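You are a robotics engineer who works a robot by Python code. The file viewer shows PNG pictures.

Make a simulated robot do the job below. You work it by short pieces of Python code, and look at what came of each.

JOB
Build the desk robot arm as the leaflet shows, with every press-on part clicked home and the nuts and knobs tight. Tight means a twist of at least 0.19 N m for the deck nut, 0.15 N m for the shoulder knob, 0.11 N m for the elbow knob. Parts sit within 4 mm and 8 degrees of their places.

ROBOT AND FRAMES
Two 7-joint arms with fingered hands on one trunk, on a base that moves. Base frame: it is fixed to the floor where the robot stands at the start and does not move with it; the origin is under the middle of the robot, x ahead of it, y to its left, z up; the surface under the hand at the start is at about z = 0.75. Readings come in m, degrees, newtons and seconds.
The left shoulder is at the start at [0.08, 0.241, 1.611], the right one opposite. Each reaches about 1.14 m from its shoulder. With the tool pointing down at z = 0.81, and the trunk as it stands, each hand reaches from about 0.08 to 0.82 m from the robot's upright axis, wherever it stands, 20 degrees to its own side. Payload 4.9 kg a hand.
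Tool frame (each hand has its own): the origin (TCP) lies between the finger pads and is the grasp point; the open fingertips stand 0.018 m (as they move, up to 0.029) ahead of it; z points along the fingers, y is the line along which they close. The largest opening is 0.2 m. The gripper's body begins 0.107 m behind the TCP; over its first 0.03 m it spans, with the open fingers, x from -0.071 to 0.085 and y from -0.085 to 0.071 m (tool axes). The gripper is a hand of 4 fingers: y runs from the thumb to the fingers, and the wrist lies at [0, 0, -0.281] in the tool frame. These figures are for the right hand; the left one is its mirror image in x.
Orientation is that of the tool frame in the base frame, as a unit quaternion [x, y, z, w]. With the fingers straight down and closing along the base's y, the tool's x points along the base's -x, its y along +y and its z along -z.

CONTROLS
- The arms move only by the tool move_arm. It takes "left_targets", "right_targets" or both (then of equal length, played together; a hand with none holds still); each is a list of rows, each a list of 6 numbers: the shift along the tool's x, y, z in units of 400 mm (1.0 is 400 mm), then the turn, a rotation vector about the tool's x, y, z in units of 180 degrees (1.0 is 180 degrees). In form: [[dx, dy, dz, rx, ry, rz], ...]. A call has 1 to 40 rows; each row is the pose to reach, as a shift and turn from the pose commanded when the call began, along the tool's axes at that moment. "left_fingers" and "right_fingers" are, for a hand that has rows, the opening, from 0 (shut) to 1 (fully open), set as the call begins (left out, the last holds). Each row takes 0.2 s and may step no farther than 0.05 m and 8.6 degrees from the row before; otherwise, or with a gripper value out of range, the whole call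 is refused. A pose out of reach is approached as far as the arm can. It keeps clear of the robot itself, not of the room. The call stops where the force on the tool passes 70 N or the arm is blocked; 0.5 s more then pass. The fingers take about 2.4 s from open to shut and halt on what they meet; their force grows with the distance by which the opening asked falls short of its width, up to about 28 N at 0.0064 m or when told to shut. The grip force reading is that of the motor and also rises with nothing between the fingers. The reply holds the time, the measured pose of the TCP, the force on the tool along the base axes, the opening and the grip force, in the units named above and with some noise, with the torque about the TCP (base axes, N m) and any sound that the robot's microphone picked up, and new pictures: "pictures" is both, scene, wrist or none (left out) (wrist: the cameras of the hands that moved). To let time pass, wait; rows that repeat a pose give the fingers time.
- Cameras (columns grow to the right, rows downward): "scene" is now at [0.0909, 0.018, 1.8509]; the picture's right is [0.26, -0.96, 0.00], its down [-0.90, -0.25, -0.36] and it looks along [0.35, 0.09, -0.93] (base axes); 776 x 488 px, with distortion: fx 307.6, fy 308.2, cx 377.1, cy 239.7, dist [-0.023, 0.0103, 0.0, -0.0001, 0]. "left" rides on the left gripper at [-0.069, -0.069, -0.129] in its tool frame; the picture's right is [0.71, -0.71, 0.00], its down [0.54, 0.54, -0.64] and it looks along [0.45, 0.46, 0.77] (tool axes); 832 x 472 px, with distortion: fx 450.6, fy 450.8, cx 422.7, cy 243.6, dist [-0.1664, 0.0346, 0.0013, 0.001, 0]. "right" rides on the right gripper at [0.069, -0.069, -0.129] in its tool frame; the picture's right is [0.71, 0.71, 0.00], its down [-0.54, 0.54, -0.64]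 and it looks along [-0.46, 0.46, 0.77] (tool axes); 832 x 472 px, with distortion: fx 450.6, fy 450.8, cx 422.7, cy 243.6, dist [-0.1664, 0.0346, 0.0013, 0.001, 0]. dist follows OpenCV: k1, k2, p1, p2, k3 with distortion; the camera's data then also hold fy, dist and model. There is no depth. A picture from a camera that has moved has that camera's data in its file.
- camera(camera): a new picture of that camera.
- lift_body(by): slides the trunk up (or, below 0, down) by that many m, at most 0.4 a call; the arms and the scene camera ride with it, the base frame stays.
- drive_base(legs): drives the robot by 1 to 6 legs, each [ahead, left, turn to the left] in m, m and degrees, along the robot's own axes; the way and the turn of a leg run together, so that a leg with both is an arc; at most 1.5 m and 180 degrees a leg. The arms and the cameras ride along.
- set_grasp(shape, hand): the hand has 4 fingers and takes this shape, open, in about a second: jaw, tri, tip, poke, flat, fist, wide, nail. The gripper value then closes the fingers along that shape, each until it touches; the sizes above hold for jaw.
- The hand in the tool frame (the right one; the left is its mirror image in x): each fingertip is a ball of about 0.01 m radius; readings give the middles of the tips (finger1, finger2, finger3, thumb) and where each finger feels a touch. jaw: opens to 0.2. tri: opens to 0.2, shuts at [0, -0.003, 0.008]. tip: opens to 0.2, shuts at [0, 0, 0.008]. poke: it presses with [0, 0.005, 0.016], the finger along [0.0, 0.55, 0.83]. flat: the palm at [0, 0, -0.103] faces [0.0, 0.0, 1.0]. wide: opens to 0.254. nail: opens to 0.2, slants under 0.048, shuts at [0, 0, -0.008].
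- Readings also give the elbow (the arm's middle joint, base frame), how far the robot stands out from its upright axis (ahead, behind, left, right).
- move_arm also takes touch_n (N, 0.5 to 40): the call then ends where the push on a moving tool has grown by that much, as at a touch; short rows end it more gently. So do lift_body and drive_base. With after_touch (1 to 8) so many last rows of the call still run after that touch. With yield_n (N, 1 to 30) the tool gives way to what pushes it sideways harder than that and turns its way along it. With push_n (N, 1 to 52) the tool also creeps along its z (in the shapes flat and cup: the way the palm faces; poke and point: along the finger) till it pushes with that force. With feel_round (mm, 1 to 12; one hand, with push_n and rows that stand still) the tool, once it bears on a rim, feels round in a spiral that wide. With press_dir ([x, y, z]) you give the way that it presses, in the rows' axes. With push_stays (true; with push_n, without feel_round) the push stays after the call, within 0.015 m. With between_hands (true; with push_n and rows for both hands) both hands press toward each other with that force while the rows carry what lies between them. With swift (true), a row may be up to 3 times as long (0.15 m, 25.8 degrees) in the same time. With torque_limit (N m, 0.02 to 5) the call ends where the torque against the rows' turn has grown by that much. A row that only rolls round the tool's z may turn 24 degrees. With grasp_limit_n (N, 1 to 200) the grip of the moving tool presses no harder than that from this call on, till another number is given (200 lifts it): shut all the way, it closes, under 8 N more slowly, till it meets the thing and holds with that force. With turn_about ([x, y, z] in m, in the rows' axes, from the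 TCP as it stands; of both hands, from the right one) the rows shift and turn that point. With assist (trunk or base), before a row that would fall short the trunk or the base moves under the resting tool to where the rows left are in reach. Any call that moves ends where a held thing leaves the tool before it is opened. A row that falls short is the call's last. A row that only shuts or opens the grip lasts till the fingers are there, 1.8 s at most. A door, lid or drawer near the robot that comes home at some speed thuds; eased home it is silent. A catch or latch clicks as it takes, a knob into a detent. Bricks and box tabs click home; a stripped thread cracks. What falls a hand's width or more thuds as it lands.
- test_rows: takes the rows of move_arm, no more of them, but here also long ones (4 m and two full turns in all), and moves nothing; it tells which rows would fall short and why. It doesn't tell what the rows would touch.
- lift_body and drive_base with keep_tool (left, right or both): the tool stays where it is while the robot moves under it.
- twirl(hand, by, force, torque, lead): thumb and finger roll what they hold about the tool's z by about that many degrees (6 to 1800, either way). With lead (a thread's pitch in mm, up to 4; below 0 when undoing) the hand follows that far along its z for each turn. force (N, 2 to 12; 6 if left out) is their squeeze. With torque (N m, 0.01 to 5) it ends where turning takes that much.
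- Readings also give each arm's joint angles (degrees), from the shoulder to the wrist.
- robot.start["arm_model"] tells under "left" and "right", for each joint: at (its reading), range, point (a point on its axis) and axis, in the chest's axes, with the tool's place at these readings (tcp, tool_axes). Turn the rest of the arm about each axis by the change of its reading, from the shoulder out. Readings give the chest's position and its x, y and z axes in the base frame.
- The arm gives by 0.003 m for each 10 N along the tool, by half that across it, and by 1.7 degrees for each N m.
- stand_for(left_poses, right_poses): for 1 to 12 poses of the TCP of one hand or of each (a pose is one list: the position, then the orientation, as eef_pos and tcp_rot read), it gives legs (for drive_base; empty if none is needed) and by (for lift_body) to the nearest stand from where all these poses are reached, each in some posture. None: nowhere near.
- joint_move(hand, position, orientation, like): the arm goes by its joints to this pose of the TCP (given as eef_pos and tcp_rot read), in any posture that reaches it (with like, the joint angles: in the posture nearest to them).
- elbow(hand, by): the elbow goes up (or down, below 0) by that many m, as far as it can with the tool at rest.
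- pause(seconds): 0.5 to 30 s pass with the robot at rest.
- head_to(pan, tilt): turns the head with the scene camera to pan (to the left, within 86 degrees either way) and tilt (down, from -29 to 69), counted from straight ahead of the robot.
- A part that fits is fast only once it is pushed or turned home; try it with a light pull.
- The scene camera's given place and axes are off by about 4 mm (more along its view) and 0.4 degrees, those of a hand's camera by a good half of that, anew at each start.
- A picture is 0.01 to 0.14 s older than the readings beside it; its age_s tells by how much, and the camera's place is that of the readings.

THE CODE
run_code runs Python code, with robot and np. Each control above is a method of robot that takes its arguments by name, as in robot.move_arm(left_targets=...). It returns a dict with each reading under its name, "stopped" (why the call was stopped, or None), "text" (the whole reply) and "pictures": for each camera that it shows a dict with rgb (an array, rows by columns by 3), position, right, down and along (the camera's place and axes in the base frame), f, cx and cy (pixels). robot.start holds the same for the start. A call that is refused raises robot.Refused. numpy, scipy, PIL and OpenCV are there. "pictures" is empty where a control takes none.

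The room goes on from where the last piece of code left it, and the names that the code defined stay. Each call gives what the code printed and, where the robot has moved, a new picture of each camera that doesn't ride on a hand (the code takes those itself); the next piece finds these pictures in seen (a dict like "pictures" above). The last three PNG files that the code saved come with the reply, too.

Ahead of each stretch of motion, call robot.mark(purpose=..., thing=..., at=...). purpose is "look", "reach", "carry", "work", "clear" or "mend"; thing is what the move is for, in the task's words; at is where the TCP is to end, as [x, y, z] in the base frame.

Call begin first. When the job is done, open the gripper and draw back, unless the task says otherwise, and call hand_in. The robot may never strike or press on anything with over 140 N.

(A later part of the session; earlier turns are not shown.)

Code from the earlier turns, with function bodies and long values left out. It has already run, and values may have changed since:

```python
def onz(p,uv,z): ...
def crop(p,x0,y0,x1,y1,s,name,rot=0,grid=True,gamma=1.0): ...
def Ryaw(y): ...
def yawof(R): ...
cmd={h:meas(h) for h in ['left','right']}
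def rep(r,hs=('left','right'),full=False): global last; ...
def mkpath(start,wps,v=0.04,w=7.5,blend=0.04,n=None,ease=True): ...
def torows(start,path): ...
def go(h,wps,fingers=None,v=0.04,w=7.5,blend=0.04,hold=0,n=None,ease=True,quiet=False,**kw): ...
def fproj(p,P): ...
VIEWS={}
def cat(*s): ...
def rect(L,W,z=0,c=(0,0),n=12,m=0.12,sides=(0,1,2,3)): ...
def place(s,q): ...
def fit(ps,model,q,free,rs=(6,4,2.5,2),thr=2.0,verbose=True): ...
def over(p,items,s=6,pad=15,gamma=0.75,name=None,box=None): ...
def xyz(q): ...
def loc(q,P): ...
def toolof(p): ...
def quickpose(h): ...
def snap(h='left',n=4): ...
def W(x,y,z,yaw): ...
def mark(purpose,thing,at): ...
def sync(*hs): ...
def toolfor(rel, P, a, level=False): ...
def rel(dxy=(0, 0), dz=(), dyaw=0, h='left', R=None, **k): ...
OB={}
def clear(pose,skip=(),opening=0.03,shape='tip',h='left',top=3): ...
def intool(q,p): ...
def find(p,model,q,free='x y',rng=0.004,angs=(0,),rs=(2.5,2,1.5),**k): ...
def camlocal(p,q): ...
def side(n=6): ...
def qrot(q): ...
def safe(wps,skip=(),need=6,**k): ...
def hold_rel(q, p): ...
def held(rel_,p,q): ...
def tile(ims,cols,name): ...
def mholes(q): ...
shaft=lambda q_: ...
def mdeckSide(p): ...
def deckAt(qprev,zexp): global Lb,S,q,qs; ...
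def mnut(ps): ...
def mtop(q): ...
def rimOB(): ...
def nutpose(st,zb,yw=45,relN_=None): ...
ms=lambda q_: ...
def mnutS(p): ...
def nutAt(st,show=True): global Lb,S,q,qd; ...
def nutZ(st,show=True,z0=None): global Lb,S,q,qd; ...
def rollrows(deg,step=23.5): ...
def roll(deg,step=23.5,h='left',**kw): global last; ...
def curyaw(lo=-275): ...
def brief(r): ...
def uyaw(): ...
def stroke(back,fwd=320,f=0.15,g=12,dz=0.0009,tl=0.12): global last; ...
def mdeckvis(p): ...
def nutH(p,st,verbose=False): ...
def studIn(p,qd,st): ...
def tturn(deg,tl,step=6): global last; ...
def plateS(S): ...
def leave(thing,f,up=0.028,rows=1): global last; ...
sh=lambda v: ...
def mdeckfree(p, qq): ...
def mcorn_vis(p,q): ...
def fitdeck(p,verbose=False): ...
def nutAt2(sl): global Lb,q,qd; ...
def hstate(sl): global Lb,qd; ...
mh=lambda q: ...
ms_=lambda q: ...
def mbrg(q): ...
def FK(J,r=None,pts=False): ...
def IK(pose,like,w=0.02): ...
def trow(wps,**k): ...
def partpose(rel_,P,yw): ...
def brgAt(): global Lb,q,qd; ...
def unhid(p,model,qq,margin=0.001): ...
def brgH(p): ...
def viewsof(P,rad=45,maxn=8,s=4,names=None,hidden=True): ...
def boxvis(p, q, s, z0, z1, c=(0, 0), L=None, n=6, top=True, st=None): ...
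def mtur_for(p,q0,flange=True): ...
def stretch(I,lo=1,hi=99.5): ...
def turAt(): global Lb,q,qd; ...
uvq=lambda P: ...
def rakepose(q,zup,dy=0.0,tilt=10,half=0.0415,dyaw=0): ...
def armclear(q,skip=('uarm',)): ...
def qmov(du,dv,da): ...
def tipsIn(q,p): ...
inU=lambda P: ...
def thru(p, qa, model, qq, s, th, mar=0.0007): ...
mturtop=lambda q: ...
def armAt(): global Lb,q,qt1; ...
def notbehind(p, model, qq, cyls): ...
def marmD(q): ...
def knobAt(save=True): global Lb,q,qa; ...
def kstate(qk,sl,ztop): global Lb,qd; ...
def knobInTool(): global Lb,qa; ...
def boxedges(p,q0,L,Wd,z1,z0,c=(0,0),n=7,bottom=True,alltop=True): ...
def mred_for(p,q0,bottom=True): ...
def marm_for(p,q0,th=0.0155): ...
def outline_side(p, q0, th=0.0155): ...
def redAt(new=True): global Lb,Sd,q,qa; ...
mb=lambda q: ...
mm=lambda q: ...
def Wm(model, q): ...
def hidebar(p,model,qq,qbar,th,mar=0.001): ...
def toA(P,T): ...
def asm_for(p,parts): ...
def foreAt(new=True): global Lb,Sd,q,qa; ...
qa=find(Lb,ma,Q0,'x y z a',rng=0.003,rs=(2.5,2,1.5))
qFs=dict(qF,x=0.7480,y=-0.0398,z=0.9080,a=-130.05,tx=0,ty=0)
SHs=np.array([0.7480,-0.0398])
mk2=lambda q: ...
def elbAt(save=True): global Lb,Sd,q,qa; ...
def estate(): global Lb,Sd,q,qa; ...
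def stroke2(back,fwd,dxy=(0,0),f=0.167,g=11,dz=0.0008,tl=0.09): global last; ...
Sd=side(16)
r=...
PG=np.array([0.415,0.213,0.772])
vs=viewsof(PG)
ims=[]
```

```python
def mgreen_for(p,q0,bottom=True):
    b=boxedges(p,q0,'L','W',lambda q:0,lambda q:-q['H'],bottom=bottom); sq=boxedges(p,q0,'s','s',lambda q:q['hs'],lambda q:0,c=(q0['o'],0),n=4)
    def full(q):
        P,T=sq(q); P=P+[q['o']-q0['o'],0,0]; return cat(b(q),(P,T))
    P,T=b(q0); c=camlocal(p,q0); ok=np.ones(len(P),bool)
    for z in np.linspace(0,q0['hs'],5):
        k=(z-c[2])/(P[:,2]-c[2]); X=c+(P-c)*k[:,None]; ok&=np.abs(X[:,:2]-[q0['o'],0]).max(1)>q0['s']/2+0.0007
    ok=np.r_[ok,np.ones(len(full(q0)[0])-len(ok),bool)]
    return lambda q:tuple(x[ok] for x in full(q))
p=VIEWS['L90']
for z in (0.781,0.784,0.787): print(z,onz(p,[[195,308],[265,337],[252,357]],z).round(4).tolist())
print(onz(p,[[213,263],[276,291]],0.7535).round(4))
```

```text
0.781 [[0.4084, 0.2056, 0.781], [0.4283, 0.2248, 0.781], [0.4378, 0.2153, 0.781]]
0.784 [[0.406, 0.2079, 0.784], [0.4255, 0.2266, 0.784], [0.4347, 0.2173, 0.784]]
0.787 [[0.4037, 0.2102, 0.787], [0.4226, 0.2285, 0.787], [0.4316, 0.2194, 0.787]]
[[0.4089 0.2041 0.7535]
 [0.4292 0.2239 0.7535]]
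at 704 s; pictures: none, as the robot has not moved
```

```python
qG=dict(x=0.4233,y=0.2103,z=0.781,a=-136,L=0.028,W=0.0135,H=0.0275,o=0.0075,s=0.0068,hs=0.008,tx=0,ty=0)
ims=[]
for nm in ('L90','L63'):
    p=VIEWS[nm]; m=mgreen_for(p,qG); q=find(p,m,qG,'x y a',rng=0.003,rs=(3,2,1.5),verbose=False); m=mgreen_for(p,q); q=fit(p,m,q,'x y a L W H o s hs',rs=(3,2,1.5)); ims.append(over(p,[(m,q)],s=7,gamma=0.6))
    if nm=='L90': qG1=q
tile(ims,2,'a.png')
```

```text
{'x': 0.42263, 'y': 0.20899, 'z': 0.781, 'a': -135.15, 'L': 0.02787, 'W': 0.0145, 'H': 0.02718, 'o': 0.00707, 's': 0.00663, 'hs': 0.00716, 'tx': 0, 'ty': 0} n 73 / 96 med 0.23 in 0.82
{'x': 0.4225, 'y': 0.21075, 'z': 0.781, 'a': -135.26, 'L': 0.02902, 'W': 0.01463, 'H': 0.02639, 'o': 0.00775, 's': 0.00648, 'hs': 0.00677, 'tx': 0, 'ty': 0} n 95 / 96 med 0.24 in 0.81
at 704 s; pictures: a.png
```

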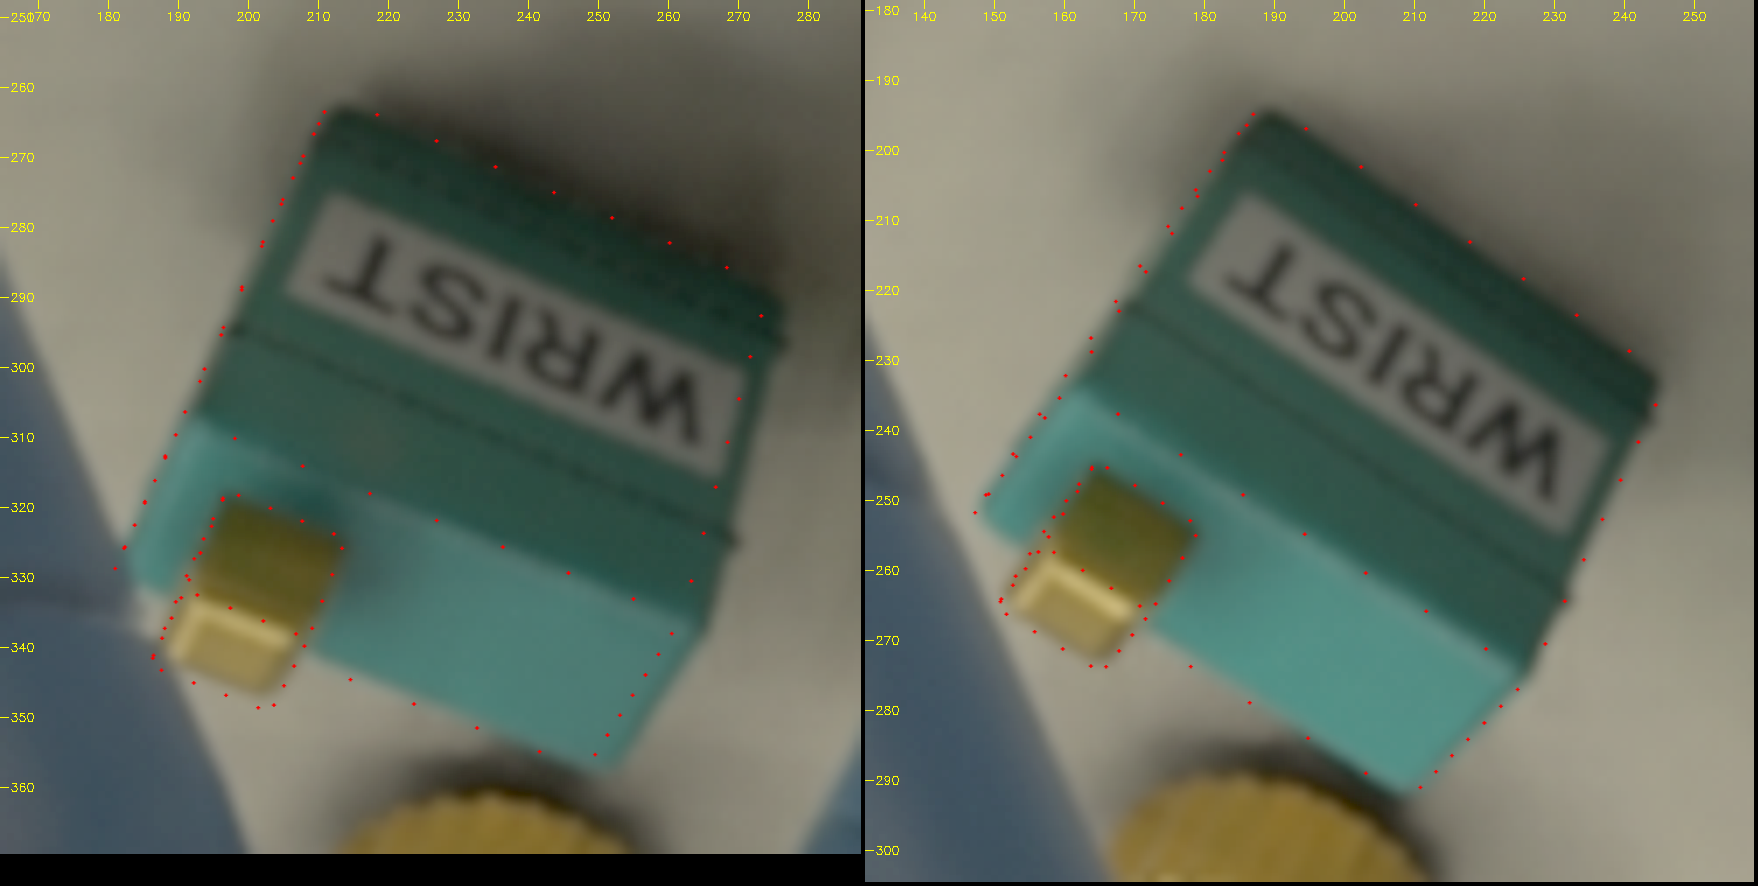

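```python
qG=dict(x=0.4226,y=0.2100,z=0.7805,a=-135.2,L=0.029,W=0.0146,H=0.0267,o=0.0075,s=0.0065,hs=0.007,tx=0,ty=0)
OB['knobS']=np.array([[*SHs,0.0128,0.9225]]); PKF=loc(qFs,[qFs['px'],0,0])[0]
for op in (0.029,0.034): print(op,clear(W(PKF[0],PKF[1],0.9305,-130),(),op,'jaw'))
print(clear(W(qG['x'],qG['y'],0.785,-135.2),('green',),0.042,'jaw'))
p0=cmd['left'][0]
wp=[W(p0[0],p0[1],0.962,-185),W(0.735,-0.03,0.985,-160),W(0.58,0.09,0.955,-145),W(0.44,0.195,0.86,-135.2),W(qG['x'],qG['y'],0.816,-135.2)]
print(trow(wp)); print(robot.test_rows(left_targets=torows(cmd['left'],mkpath(cmd['left'],wp,v=0.045,blend=0.025)))['text'])
```

```text
0.029 [(3, 'fore'), (3, 'knobS'), (12, 'red')]
0.034 [(2, 'knobS'), (3, 'fore'), (10, 'red')]
[(8, 'rim'), (30, 'fing1'), (106, 'cam')]
(18, 'every row is in reach')
every row is in reach
left fingertips at the last pose, as now bent (base frame): [[0.411, 0.195, 0.805], [0.438, 0.199, 0.806], [0.436, 0.225, 0.806], [0.41, 0.227, 0.805]]
at 704 s; pictures: scene
```

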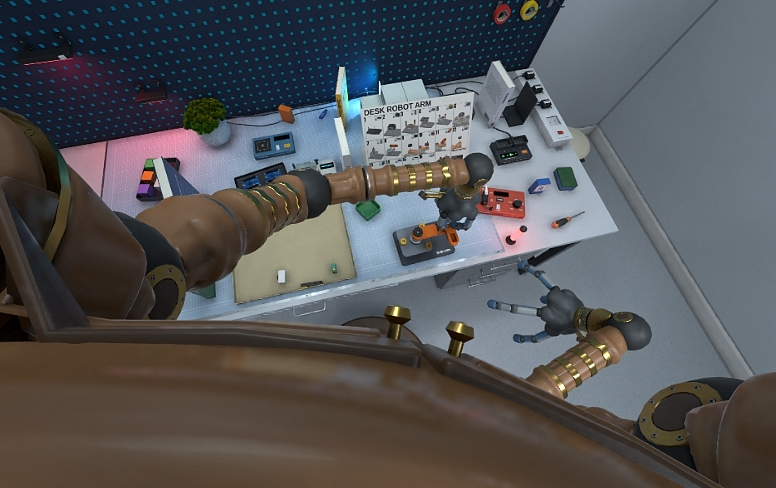

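```python
up=leave('silver elbow knob',0.21,up=0.032); wp[0]=(up[0],Ryaw(-185))
mark('reach','green wrist servo',wp[-1][0]); r=go('left',wp,v=0.045,blend=0.025); print(r['left_joint angles'],r['left_elbow'])
Lb=snap(); m=unhid(Lb,mgreen_for(Lb,qG),qG); q=find(Lb,m,qG,'x y a',rng=0.005,angs=(-3,0,3),rs=(3,2,1.5)); m=unhid(Lb,mgreen_for(Lb,q),q); q=fit(Lb,m,q,'x y a',rs=(2,1.5)); q2=fit(Lb,m,q,'x y a L W H o s hs',rs=(2,1.5))
print(intool(q,Lb)*1000,tipsIn(q,Lb))
Sd=side(12); tile([over(Lb,[(m,q)],s=6,pad=40,gamma=0.6),crop(Sd,335,280,420,340,10,None,rot=180,gamma=0.7)],2,'a.png')
```

```text
t 710.5 stopped: None
left [0.4237 0.2091 0.8143] yaw -135.44 z [ 0.0004 -0.0063 -1.    ] F [-0.3, 0.0, 0.7] M [0.07, -0.01, -0.01] open 0.041 grip 0.0
  > left joints allow a turn about the tool's z of: [180.0, -200.0]
[87.6, 44.1, -142.6, 105.3, 26.9, -69.7, -11.8] [0.0993, 0.4011, 1.2722]
L210 [0.4239 0.21   0.8142] yaw -135.38 z [-0.0005 -0.0038]
{'x': 0.42397, 'y': 0.20982, 'z': 0.7805, 'a': -133.6, 'L': 0.029, 'W': 0.0146, 'H': 0.0267, 'o': 0.0075, 's': 0.0065, 'hs': 0.007, 'tx': 0, 'ty': 0} n 68 / 82 med 0.51 in 0.71
{'x': 0.42397, 'y': 0.20984, 'z': 0.7805, 'a': -133.62, 'L': 0.029, 'W': 0.0146, 'H': 0.0267, 'o': 0.0075, 's': 0.0065, 'hs': 0.007, 'tx': 0, 'ty': 0} n 66 / 80 med 0.48 in 0.71
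{'x': 0.42359, 'y': 0.2098, 'z': 0.7805, 'a': -134.64, 'L': 0.02993, 'W': 0.01505, 'H': 0.02493, 'o': 0.00765, 's': 0.00653, 'hs': 0.00826, 'tx': 0, 'ty': 0} n 69 / 80 med 0.16 in 0.96
[ 0.0728  0.052  33.6534] [[ 30.1  -2.   25.8]
 [  0.6  29.4  25.8]
 [-31.1   0.7  25.7]
 [ -2.  -31.1  25.8]]
at 711 s; pictures: scene, a.png
```

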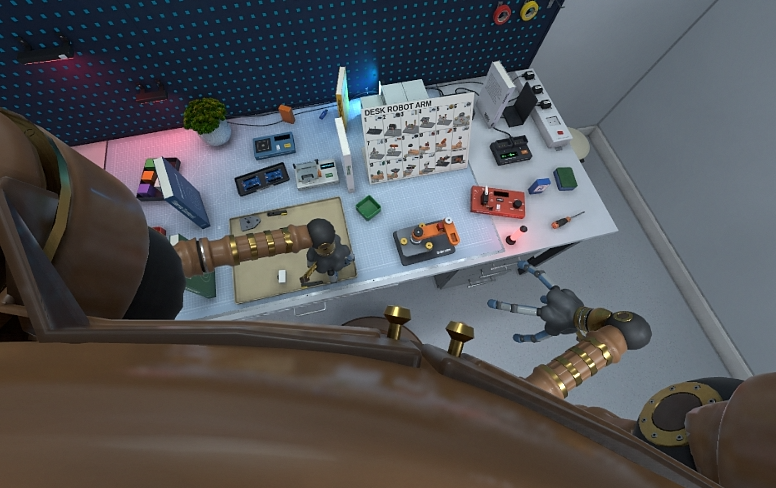

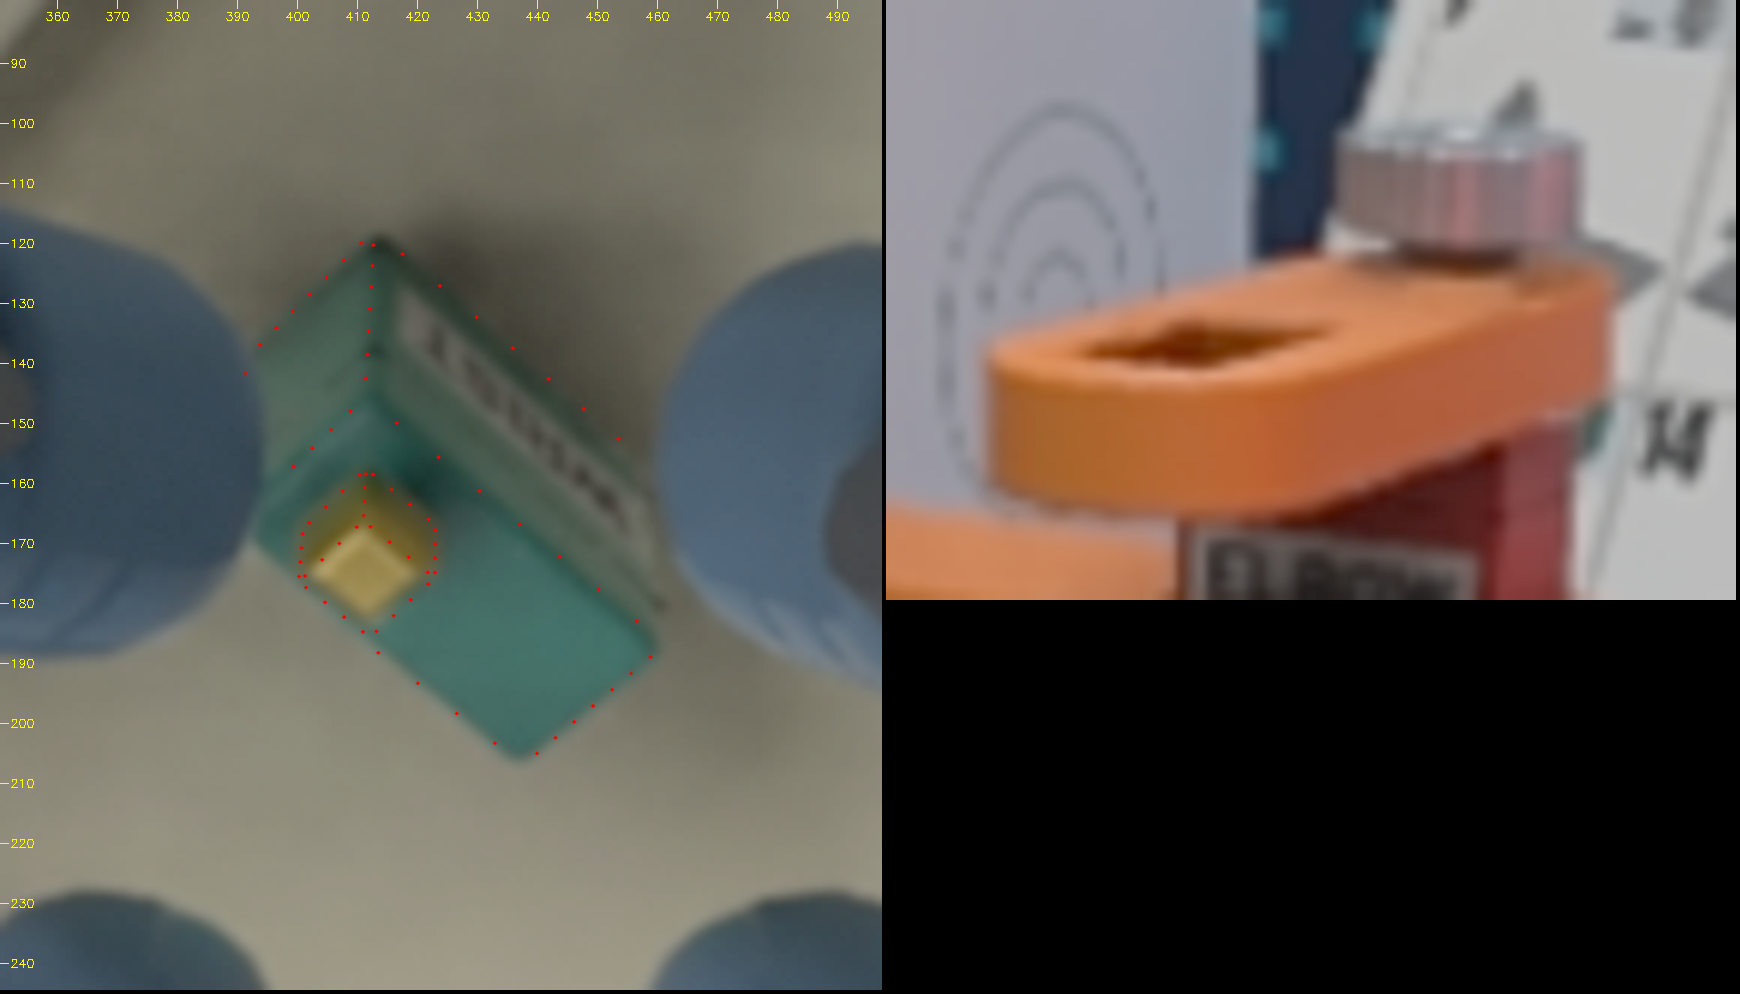

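```python
qG=dict(q2); sync('left'); p0=cmd['left'][0]
print(robot.test_rows(left_targets=torows(cmd['left'],mkpath(cmd['left'],[W(p0[0],p0[1],0.785,-135),W(0.43,0.205,0.86,-135),W(0.58,0.05,0.97,-132),W(PKF[0],PKF[1],0.97,-130),W(PKF[0],PKF[1],0.93,-130)])))['text'][:200])
mark('reach','green wrist servo',[qG['x'],qG['y'],0.785])
r=rel((-0.0005,-0.0002),[0.7850-p0[2]],dyaw=0.7,v=0.005,touch_n=2.5)
Lb=snap(); m=unhid(Lb,mgreen_for(Lb,qG),qG); q=find(Lb,m,qG,'x y a',rng=0.003,rs=(2.5,2,1.5)); q2=fit(Lb,m,q,'x y z a',rs=(2,1.5)); print(intool(q,Lb)*1000,tipsIn(q,Lb)); over(Lb,[(m,q)],s=6,pad=40,gamma=0.6,name='a.png')
```

```text
every row is in reach
left fingertips at the last pose, as now bent (base frame): [[0.689, -0.109, 0.922], [0.732, -0.105, 0.922], [0.729, -0.061, 0.922], [0.685, -0.065, 0.922]]
t 712.6 stopped: None
left [0.422  0.209  0.7831] yaw -134.57 z [ 0.0026 -0.0011 -1.    ] F [0.2, -0.2, -0.2] M [0.02, 0.0, -0.01] open 0.041 grip 0.3
  > left joints allow a turn about the tool's z of: [180.0, -200.0]
L211 [0.4223 0.2094 0.7844] yaw -134.48 z [ 0.0033 -0.0008]
{'x': 0.42269, 'y': 0.21008, 'z': 0.7805, 'a': -133.83, 'L': 0.02993, 'W': 0.01505, 'H': 0.02493, 'o': 0.00765, 's': 0.00653, 'hs': 0.00826, 'tx': 0, 'ty': 0} n 59 / 90 med 0.30 in 0.75
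{'x': 0.42266, 'y': 0.21008, 'z': 0.78054, 'a': -133.83, 'L': 0.02993, 'W': 0.01505, 'H': 0.02493, 'o': 0.00765, 's': 0.00653, 'hs': 0.00826, 'tx': 0, 'ty': 0} n 58 / 90 med 0.29 in 0.74
[ 0.7792 -0.2148  3.9244] [[ 31.   -1.1  -4. ]
 [  0.8  29.7  -3.9]
 [-30.3   0.5  -3.9]
 [ -0.6 -30.8  -4. ]]
at 713 s; pictures: scene, a.png
```

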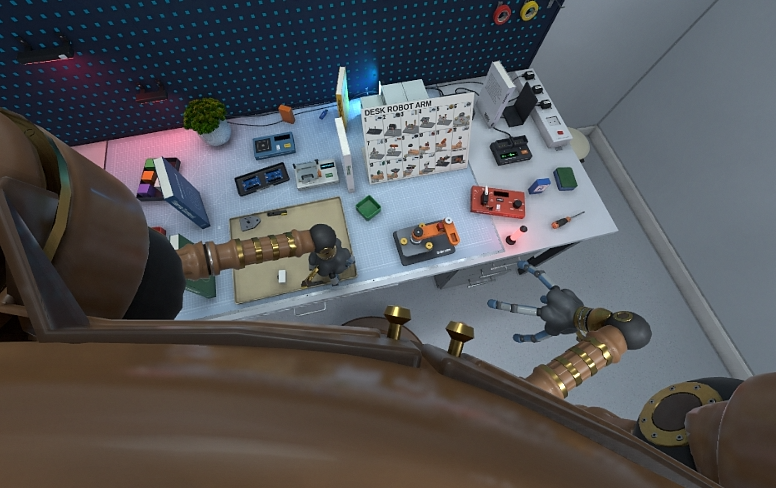

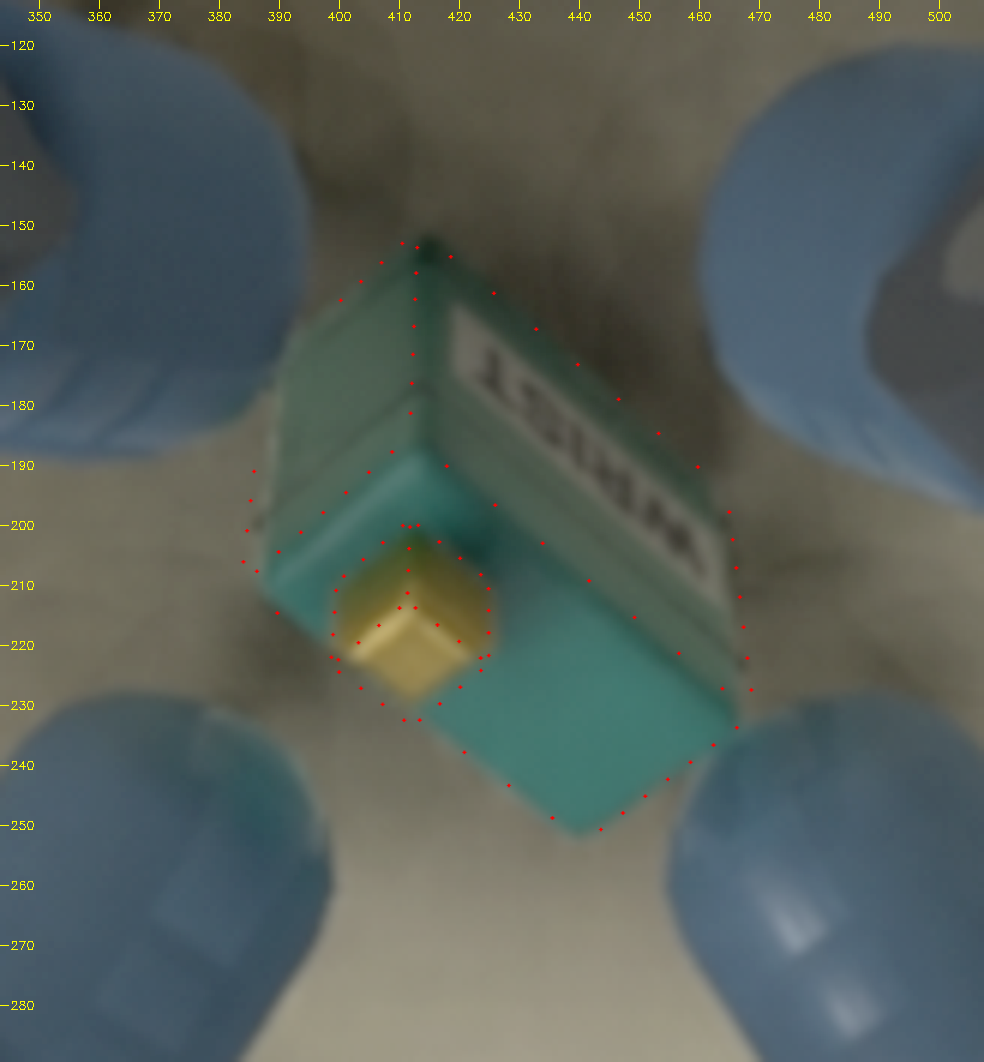

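```python
q=fit(Lb,m,dict(q,L=0.029,x=q['x']+0.0003,y=q['y']+0.0003),'x y a L W H o s hs',rs=(2,1.5)); qG=dict(q)
r=robot.move_arm(left_targets=[[0,0,-0.0007/0.4,0,0,0],[0,0,-0.0007/0.4,0,0,0]],left_fingers=0.0,grasp_limit_n=9); rep(r,['left']); sync('left')
zpick=quickpose('left')[0][2]; print('pick z',zpick)
```

```text
{'x': 0.42311, 'y': 0.21028, 'z': 0.7805, 'a': -132.93, 'L': 0.02903, 'W': 0.01504, 'H': 0.02614, 'o': 0.00756, 's': 0.00678, 'hs': 0.00797, 'tx': 0, 'ty': 0} n 62 / 90 med 0.34 in 0.74
t 714.5 stopped: None
left [0.4222 0.2087 0.7854] yaw -134.57 z [ 0.0026 -0.0011 -1.    ] F [0.3, 0.4, 0.3] M [-0.01, 0.02, 0.01] open 0.0157 grip 9.1
  > left_touch: [[-0.0153, -0.0009, 0.0082], [-0.0005, 0.0079, 0.0078], [0.0147, 0.0003, 0.0083], [-0.0008, -0.0067, 0.0083]]
  > left joints allow a turn about the tool's z of: [180.0, -200.0]
pick z 0.7854773738069847
at 714 s; pictures: scene
```

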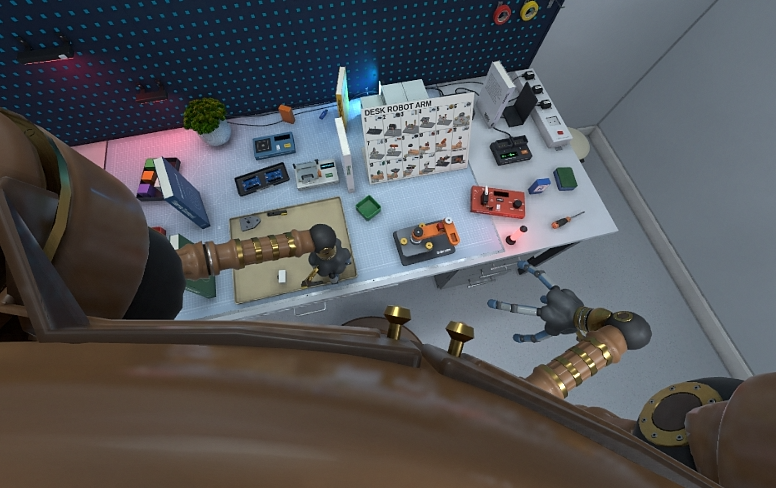

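```python
La=snap(); m=unhid(La,mgreen_for(La,qG),qG,0.0005); qa_=find(La,m,qG,'x y a',rng=0.002,rs=(2.5,2,1.5)); relG0=hold_rel(qa_,La); print(relG0[0]*1000)
mark('carry','green wrist servo',[PKF[0],PKF[1],0.95])
r=rel((0,0),[0.02],v=0.01)
Lb=snap(); q=held(relG0,Lb,qG); m2=unhid(Lb,mgreen_for(Lb,q),q,0.0005); q=fit(Lb,m2,q,'x y a',rs=(2.5,2,1.5)); print(intool(q,Lb)*1000)
tile([over(La,[(m,qa_)],s=7,box=(370,135,490,270),gamma=0.6),over(Lb,[(m2,q)],s=7,box=(370,135,490,270),gamma=0.6)],2,'a.png')
```

```text
L212 [0.4228 0.2079 0.7855] yaw -134.56 z [ 0.0049 -0.0008]
{'x': 0.42403, 'y': 0.2084, 'z': 0.7805, 'a': -132.54, 'L': 0.02903, 'W': 0.01504, 'H': 0.02614, 'o': 0.00756, 's': 0.00678, 'hs': 0.00797, 'tx': 0, 'ty': 0} n 40 / 57 med 0.55 in 0.68
[1.1784 0.5453 4.983 ]
t 715.5 stopped: None
left [0.4215 0.2092 0.8056] yaw -134.57 z [ 0.0026 -0.0011 -1.    ] F [0.1, 0.9, 0.4] M [0.0, -0.01, -0.01] open 0.0157 grip 9.1
  > left_touch: [[-0.015, -0.0001, 0.0084], [-0.0002, 0.0082, 0.0088], [0.0155, 0.0001, 0.0086], [0.0008, -0.0073, 0.007]]
  > left joints allow a turn about the tool's z of: [180.0, -190.0]
L213 [0.4231 0.2091 0.8047] yaw -134.57 z [ 0.0042 -0.0026]
{'x': 0.42463, 'y': 0.20978, 'z': np.float64(0.79974), 'a': -131.77, 'L': 0.02903, 'W': 0.01504, 'H': 0.02614, 'o': 0.00756, 's': 0.00678, 'hs': 0.00797, 'tx': np.float64(-0.1), 'ty': np.float64(0.04)} n 32 / 49 med 0.53 in 0.69
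[1.5382 0.5889 4.9836]
at 715 s; pictures: scene, a.png
```

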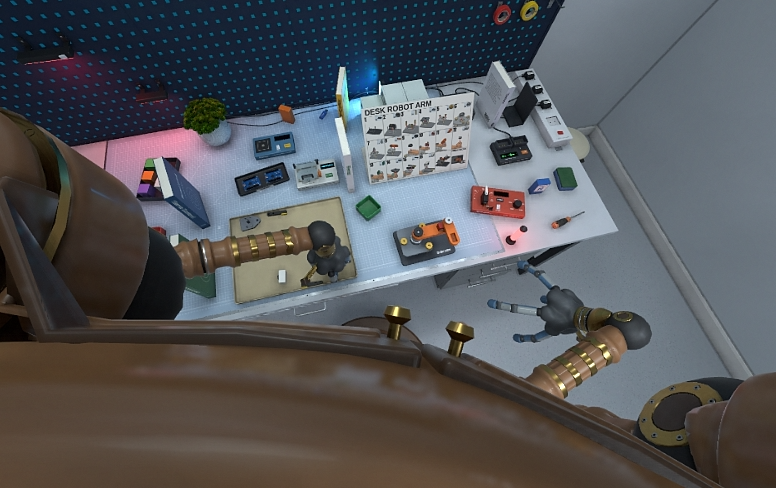

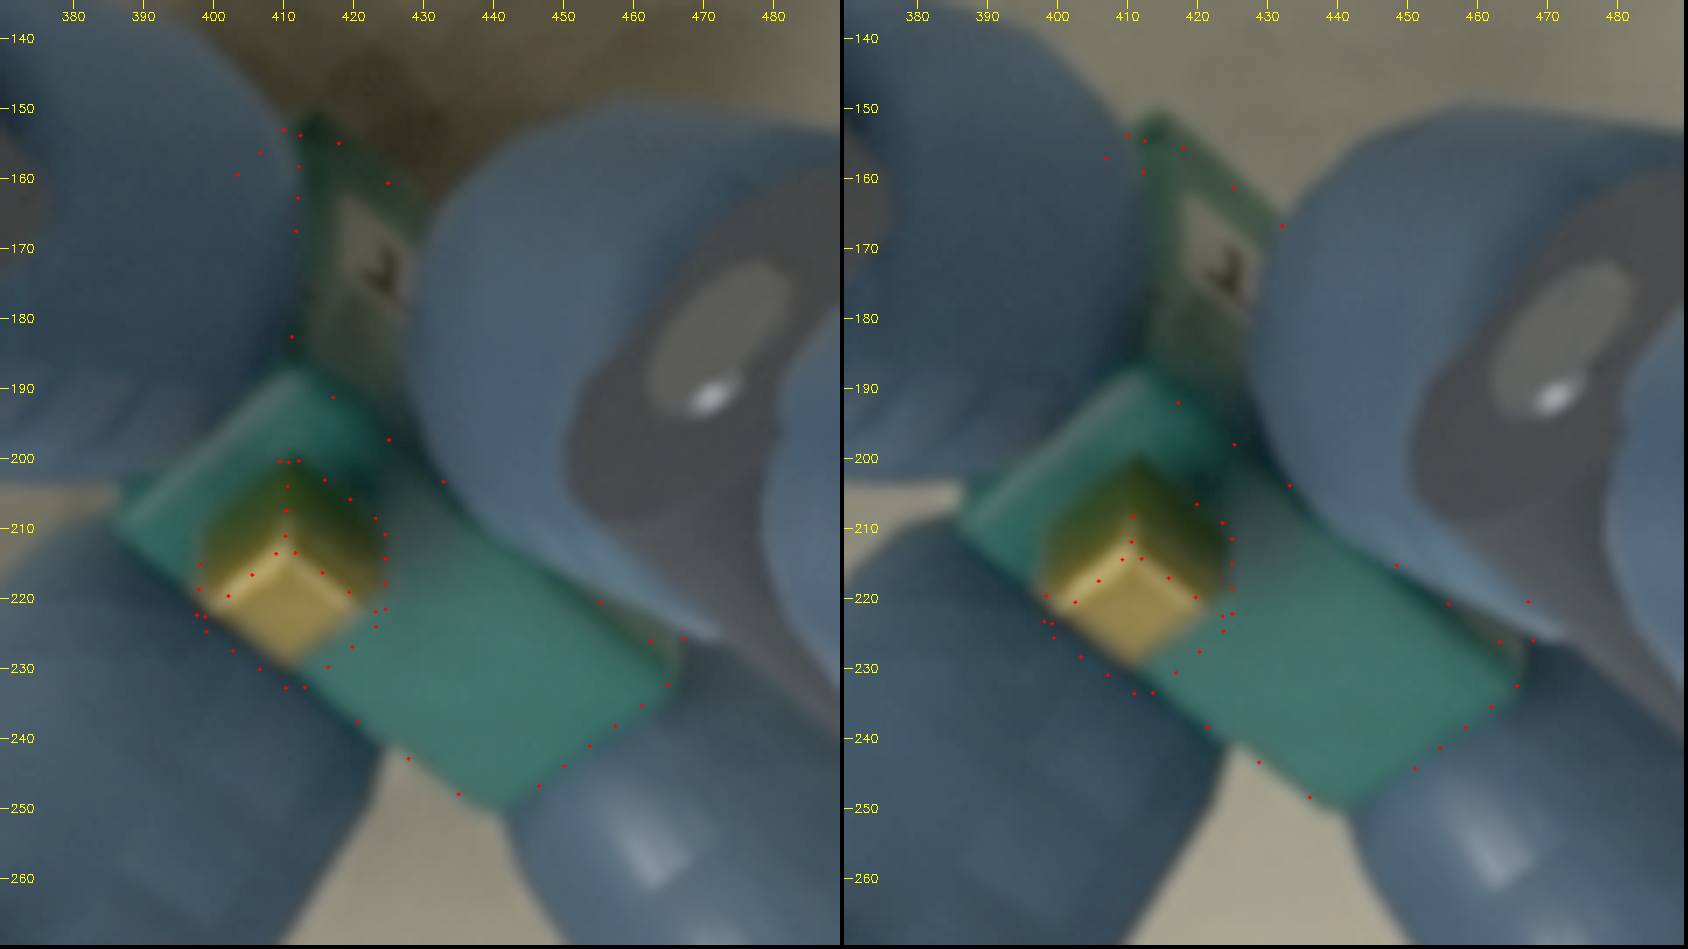

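```python
Lb=snap(n=10); t,R=toolof(Lb); zt=t[2]-0.005
Pc=onz(Lb,[[411.5,185.5],[384.5,209.5],[440,251.5],[467,232.5]],zt); 
for i in range(4):
    d=Pc[(i+1)%4]-Pc[i]; print(np.linalg.norm(d)*1000,np.degrees(np.arctan2(d[1],d[0])))
print(R.inv().apply(Pc.mean(0)-t)*1000,yawof(R))
mtopG=lambda q:cat(rect(q['L'],q['W'],0,(0,0),14,0.06,sides=[0,1,2,3]))
q=dict(qG,x=Pc.mean(0)[0],y=Pc.mean(0)[1],z=zt,a=-134.6,L=0.029,W=0.0146,tx=0,ty=0)
for nm in ('L210','L211'):
    p=VIEWS[nm]; q_=dict(q,x=0.4235,y=0.2100,z=0.7805) if nm=='L210' else dict(q,x=0.4228,y=0.2099,z=0.7805)
    mm=mgreen_for(p,q_,bottom=False); P_,T_=mm(q_); q_=fit(p,unhid(p,mm,q_),q_,'x y a L W o s hs',rs=(1.5,1.2)); print(nm,q_['a']-yawof(toolof(p)[1]))
    if nm=='L211': im1=over(p,[(mm,q_)],s=7,box=(370,135,490,270),gamma=0.6)
mm=mgreen_for(Lb,q)
tile([im1,over(Lb,[(mm,q)],s=7,box=(370,135,490,270),gamma=0.6)],2,'a.png')
```

```text
L214 [0.4231 0.2091 0.8047] yaw -134.57 z [ 0.0042 -0.0026]
14.588629570802063 -43.677543698388305
29.361436974444814 45.68918174335891
14.056456279262536 134.18196202572443
29.897211285880978 -135.33835623191175
[1.1266 0.4637 5.0036] -134.5666358099548
{'x': 0.42357, 'y': 0.20979, 'z': 0.7805, 'a': -134.7, 'L': 0.02997, 'W': 0.01499, 'H': 0.02614, 'o': 0.00762, 's': 0.00652, 'hs': 0.00826, 'tx': 0, 'ty': 0} n 59 / 66 med 0.16 in 0.95
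L210 0.6856628166661665
{'x': 0.42341, 'y': 0.21002, 'z': 0.7805, 'a': -134.73, 'L': 0.02916, 'W': 0.01365, 'H': 0.02614, 'o': 0.00751, 's': 0.00688, 'hs': 0.00753, 'tx': 0, 'ty': 0} n 56 / 79 med 0.22 in 0.93
L211 -0.24518738559464737
at 715 s; pictures: a.png
```

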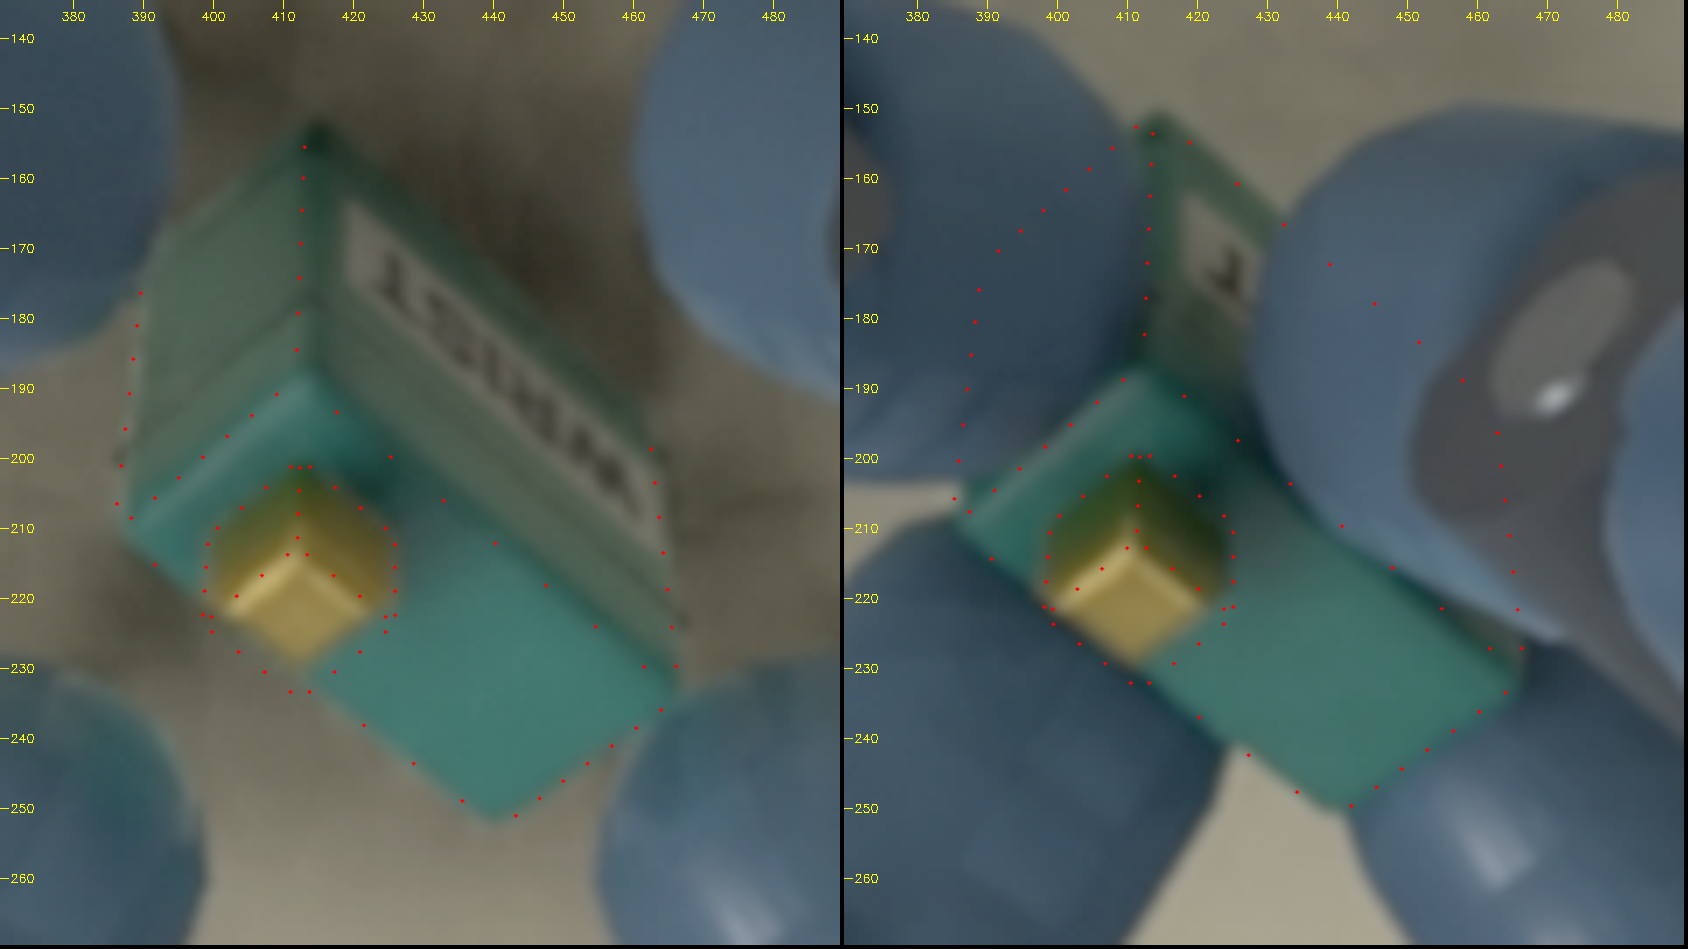

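```python
qG=dict(q,H=0.0268,L=0.0292,W=0.0145,o=0.0075,s=0.0067,hs=0.0078); relG=hold_rel(qG,Lb); OB.pop('green',None)
end=toolfor(relG,[PKF[0],PKF[1],0.9085+0.008+0.0268],-130.05)
p0=cmd['left'][0]
wp=[W(p0[0]+0.01,p0[1]-0.01,0.87,-134.5),W(0.56,0.05,0.975,-132),(end[0]+[-0.01,0.005,0.03],end[1]),end]
print(trow(wp)); safe(wp,opening=0.029,shape='jaw',need=5)
r=go('left',wp,v=0.04,blend=0.04); print(r['left_joint angles'],r['left_elbow'])
def greenAt(new=True):
    global Lb,q,qa,Sd
    if new: Lb=snap()
    q=held(relG,Lb,qG); m=unhid(Lb,mgreen_for(Lb,q),q,0.0005)
    def hidegreen(model,qq):
        P,T=model(qq); Pw=place((P,T),qq)[0]; Ri=qrot(q).inv(); c=Ri.apply(Lb['position']-xyz(q)); Q=Ri.apply(Pw-xyz(q)); ok=np.ones(len(P),bool)
        for z in np.linspace(0,-q['H'],8):
            k=(z-c[2])/(Q[:,2]-c[2]); X=c+(Q-c)*k[:,None]; ok&=~((abs(X[:,0])<q['L']/2+0.001)&(abs(X[:,1])<q['W']/2+0.001)&(k<0.995))
        return lambda q_:tuple(x[ok] for x in model(q_))
    ma=hidegreen(notbehind(Lb,unhid(Lb,marm_for(Lb,qFs,0.0125),qFs),qFs,[(np.array([*SHs,0.9225]),0.013,0.0105)]),qFs); qa=find(Lb,ma,qFs,'x y z a',rng=0.003,rs=(2.5,2,1.5))
    e=loc(q,[0,0,-q['H']])[0]-loc(qa,[qa['px'],0,0])[0]; print('hand: foot from the mouth',e*1000,'angle',(q['a']-qa['a']+180)%360-180)
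    Sd=side(); hid=Sd|{'hand':'left','pos0':Lb['pos0'],'R0':Lb['R0'],'r':Lb['r']}
    mf=unhid(hid,marm_for(Sd,qFs,0.0125),qFs,0.001); qf_=find(Sd,mf,qFs,'x z',rng=0.001,rs=(2.5,2,1.5),verbose=False)
    mg=unhid(hid,boxedges(Sd,q,'L','W',lambda q:-0.006,lambda q:-q['H'],alltop=False),q,0.001); qg_=find(Sd,mg,dict(q,z=q['z']+0.001),'x z',rng=0.001,rs=(2.5,2,1.5),verbose=False)
    es=loc(qg_,[0,0,-q['H']])[0]-loc(qf_,[qa['px'],0,0])[0]; print('side:',es*1000)
    dh=xyz(q)-Lb['position']; ds=xyz(q)-Sd['position']; A=np.zeros((3,3)); b=np.zeros(3)
    for d_,e_,w in ((dh,e,0.15),(ds,es,0.0)):
        d_=d_/np.linalg.norm(d_); M=np.eye(3)-(1-w)*np.outer(d_,d_); A+=M; b+=M@e_
    ej=np.linalg.solve(A,b); print('joint',ej*1000)
    uv=fproj(Sd,[PKF[0],PKF[1],0.915])[0].astype(int)
    tile([over(Lb,[(m,q),(ma,qa)],s=5,box=(350,90,540,280)),over(Sd,[(mg,qg_),(mf,qf_)],s=11,box=(uv[0]-45,uv[1]-30,uv[0]+35,uv[1]+45))],2,'a.png'); return ej
ej=greenAt()
```

```text
(15, 'every row is in reach')
clearance [(17, 'knobS'), (21, 'fore'), (26, 'red'), (30, 'rim')]
t 719.7 stopped: None
left [ 0.7094 -0.0847  0.9472] yaw -129.79 z [-0.0008  0.0018 -1.    ] F [-0.5, -0.1, -0.8] M [0.01, -0.03, -0.02] open 0.0157 grip 8.6
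  > left_touch: [[-0.015, 0.0003, 0.0076], [0.0008, 0.0085, 0.0077], [0.0149, 0.0002, 0.0078], [-0.0001, -0.0069, 0.0081]]
  > left joints allow a turn about the tool's z of: [200.0, -180.0]
[7.7, 34.0, -76.5, 83.6, 32.8, -92.2, 7.7] [0.4117, 0.2075, 1.2511]
L215 [ 0.711  -0.0842  0.9482] yaw -129.79 z [-0.0015  0.0039]
{'x': 0.7525, 'y': -0.04001, 'z': 0.90323, 'a': -130.51, 'R': 0.01697, 'D': 0.06533, 's': 0.01119, 'pl': 0.03016, 'pw': 0.01584, 'px': 0.05848, 'tx': 0, 'ty': 0} n 31 / 39 med 0.23 in 0.81
hand: foot from the mouth [-2.6442  1.0082 13.1555] angle 0.686917577605243
side: [-0.8855  1.1065  7.8599]
joint [-0.5738  1.2248  8.9473]
at 720 s; pictures: scene, a.png
```

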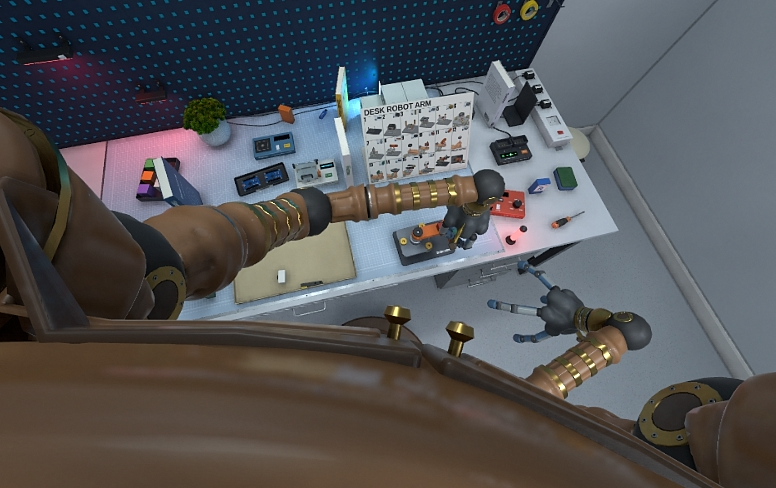

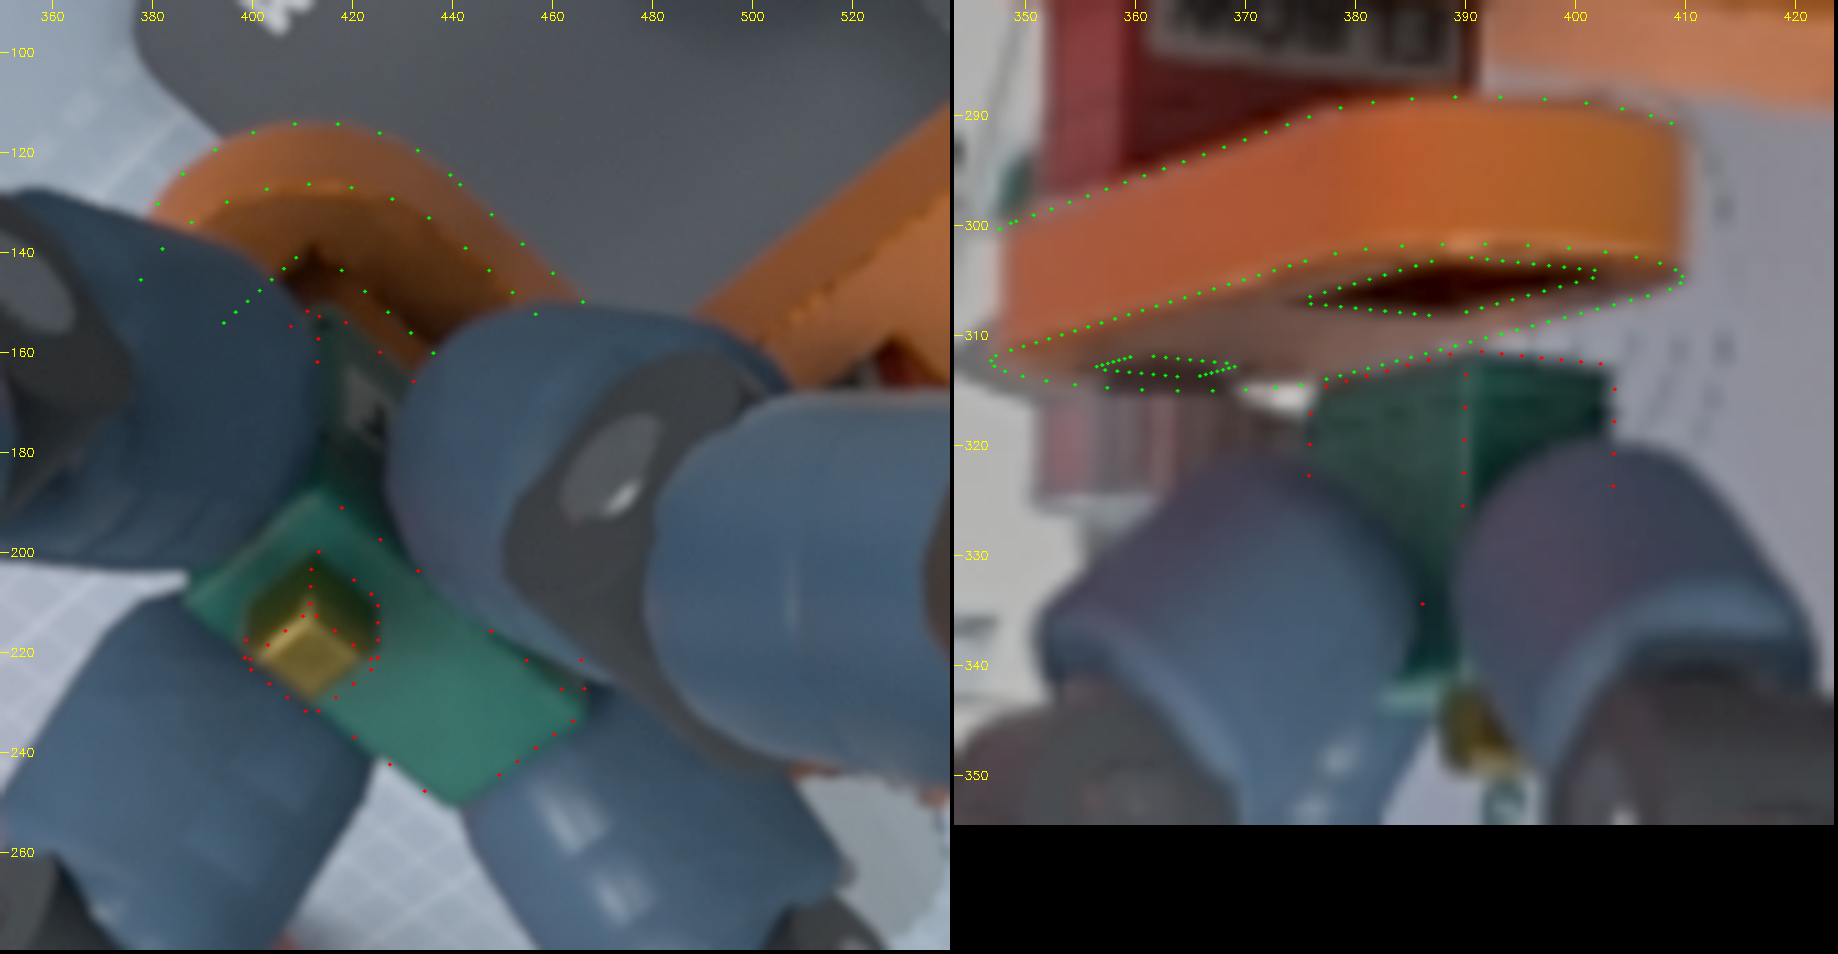

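```python
sync('left'); r=rel((0.0005,-0.0012),[-0.0058],dyaw=-0.3,v=0.003); ej=greenAt()
```

```text
t 721.4 stopped: None
left [ 0.7082 -0.0847  0.9434] yaw -130.20 z [-0.0018 -0.0008 -1.    ] F [0.1, 0.4, 0.3] M [0.03, 0.01, -0.01] open 0.0157 grip 8.8
  > left_touch: [[-0.0144, 0.0004, 0.0082], [-0.0001, 0.0084, 0.0077], [0.0151, 0.0006, 0.008], [-0.0007, -0.0067, 0.0081]]
  > left joints allow a turn about the tool's z of: [200.0, -180.0]
L216 [ 0.709  -0.0863  0.9427] yaw -130.20 z [-0.0008 -0.0003]
{'x': 0.74843, 'y': -0.041, 'z': 0.90851, 'a': -129.72, 'R': 0.01697, 'D': 0.06533, 's': 0.01119, 'pl': 0.03016, 'pw': 0.01584, 'px': 0.05848, 'tx': 0, 'ty': 0} n 22 / 25 med 0.29 in 0.82
hand: foot from the mouth [-1.1032  0.3419  2.4004] angle -0.514252494556132
side: [-1.7511 -1.0761  2.98  ]
joint [-1.4044  0.3347  2.7845]
at 721 s; pictures: scene, a.png
```

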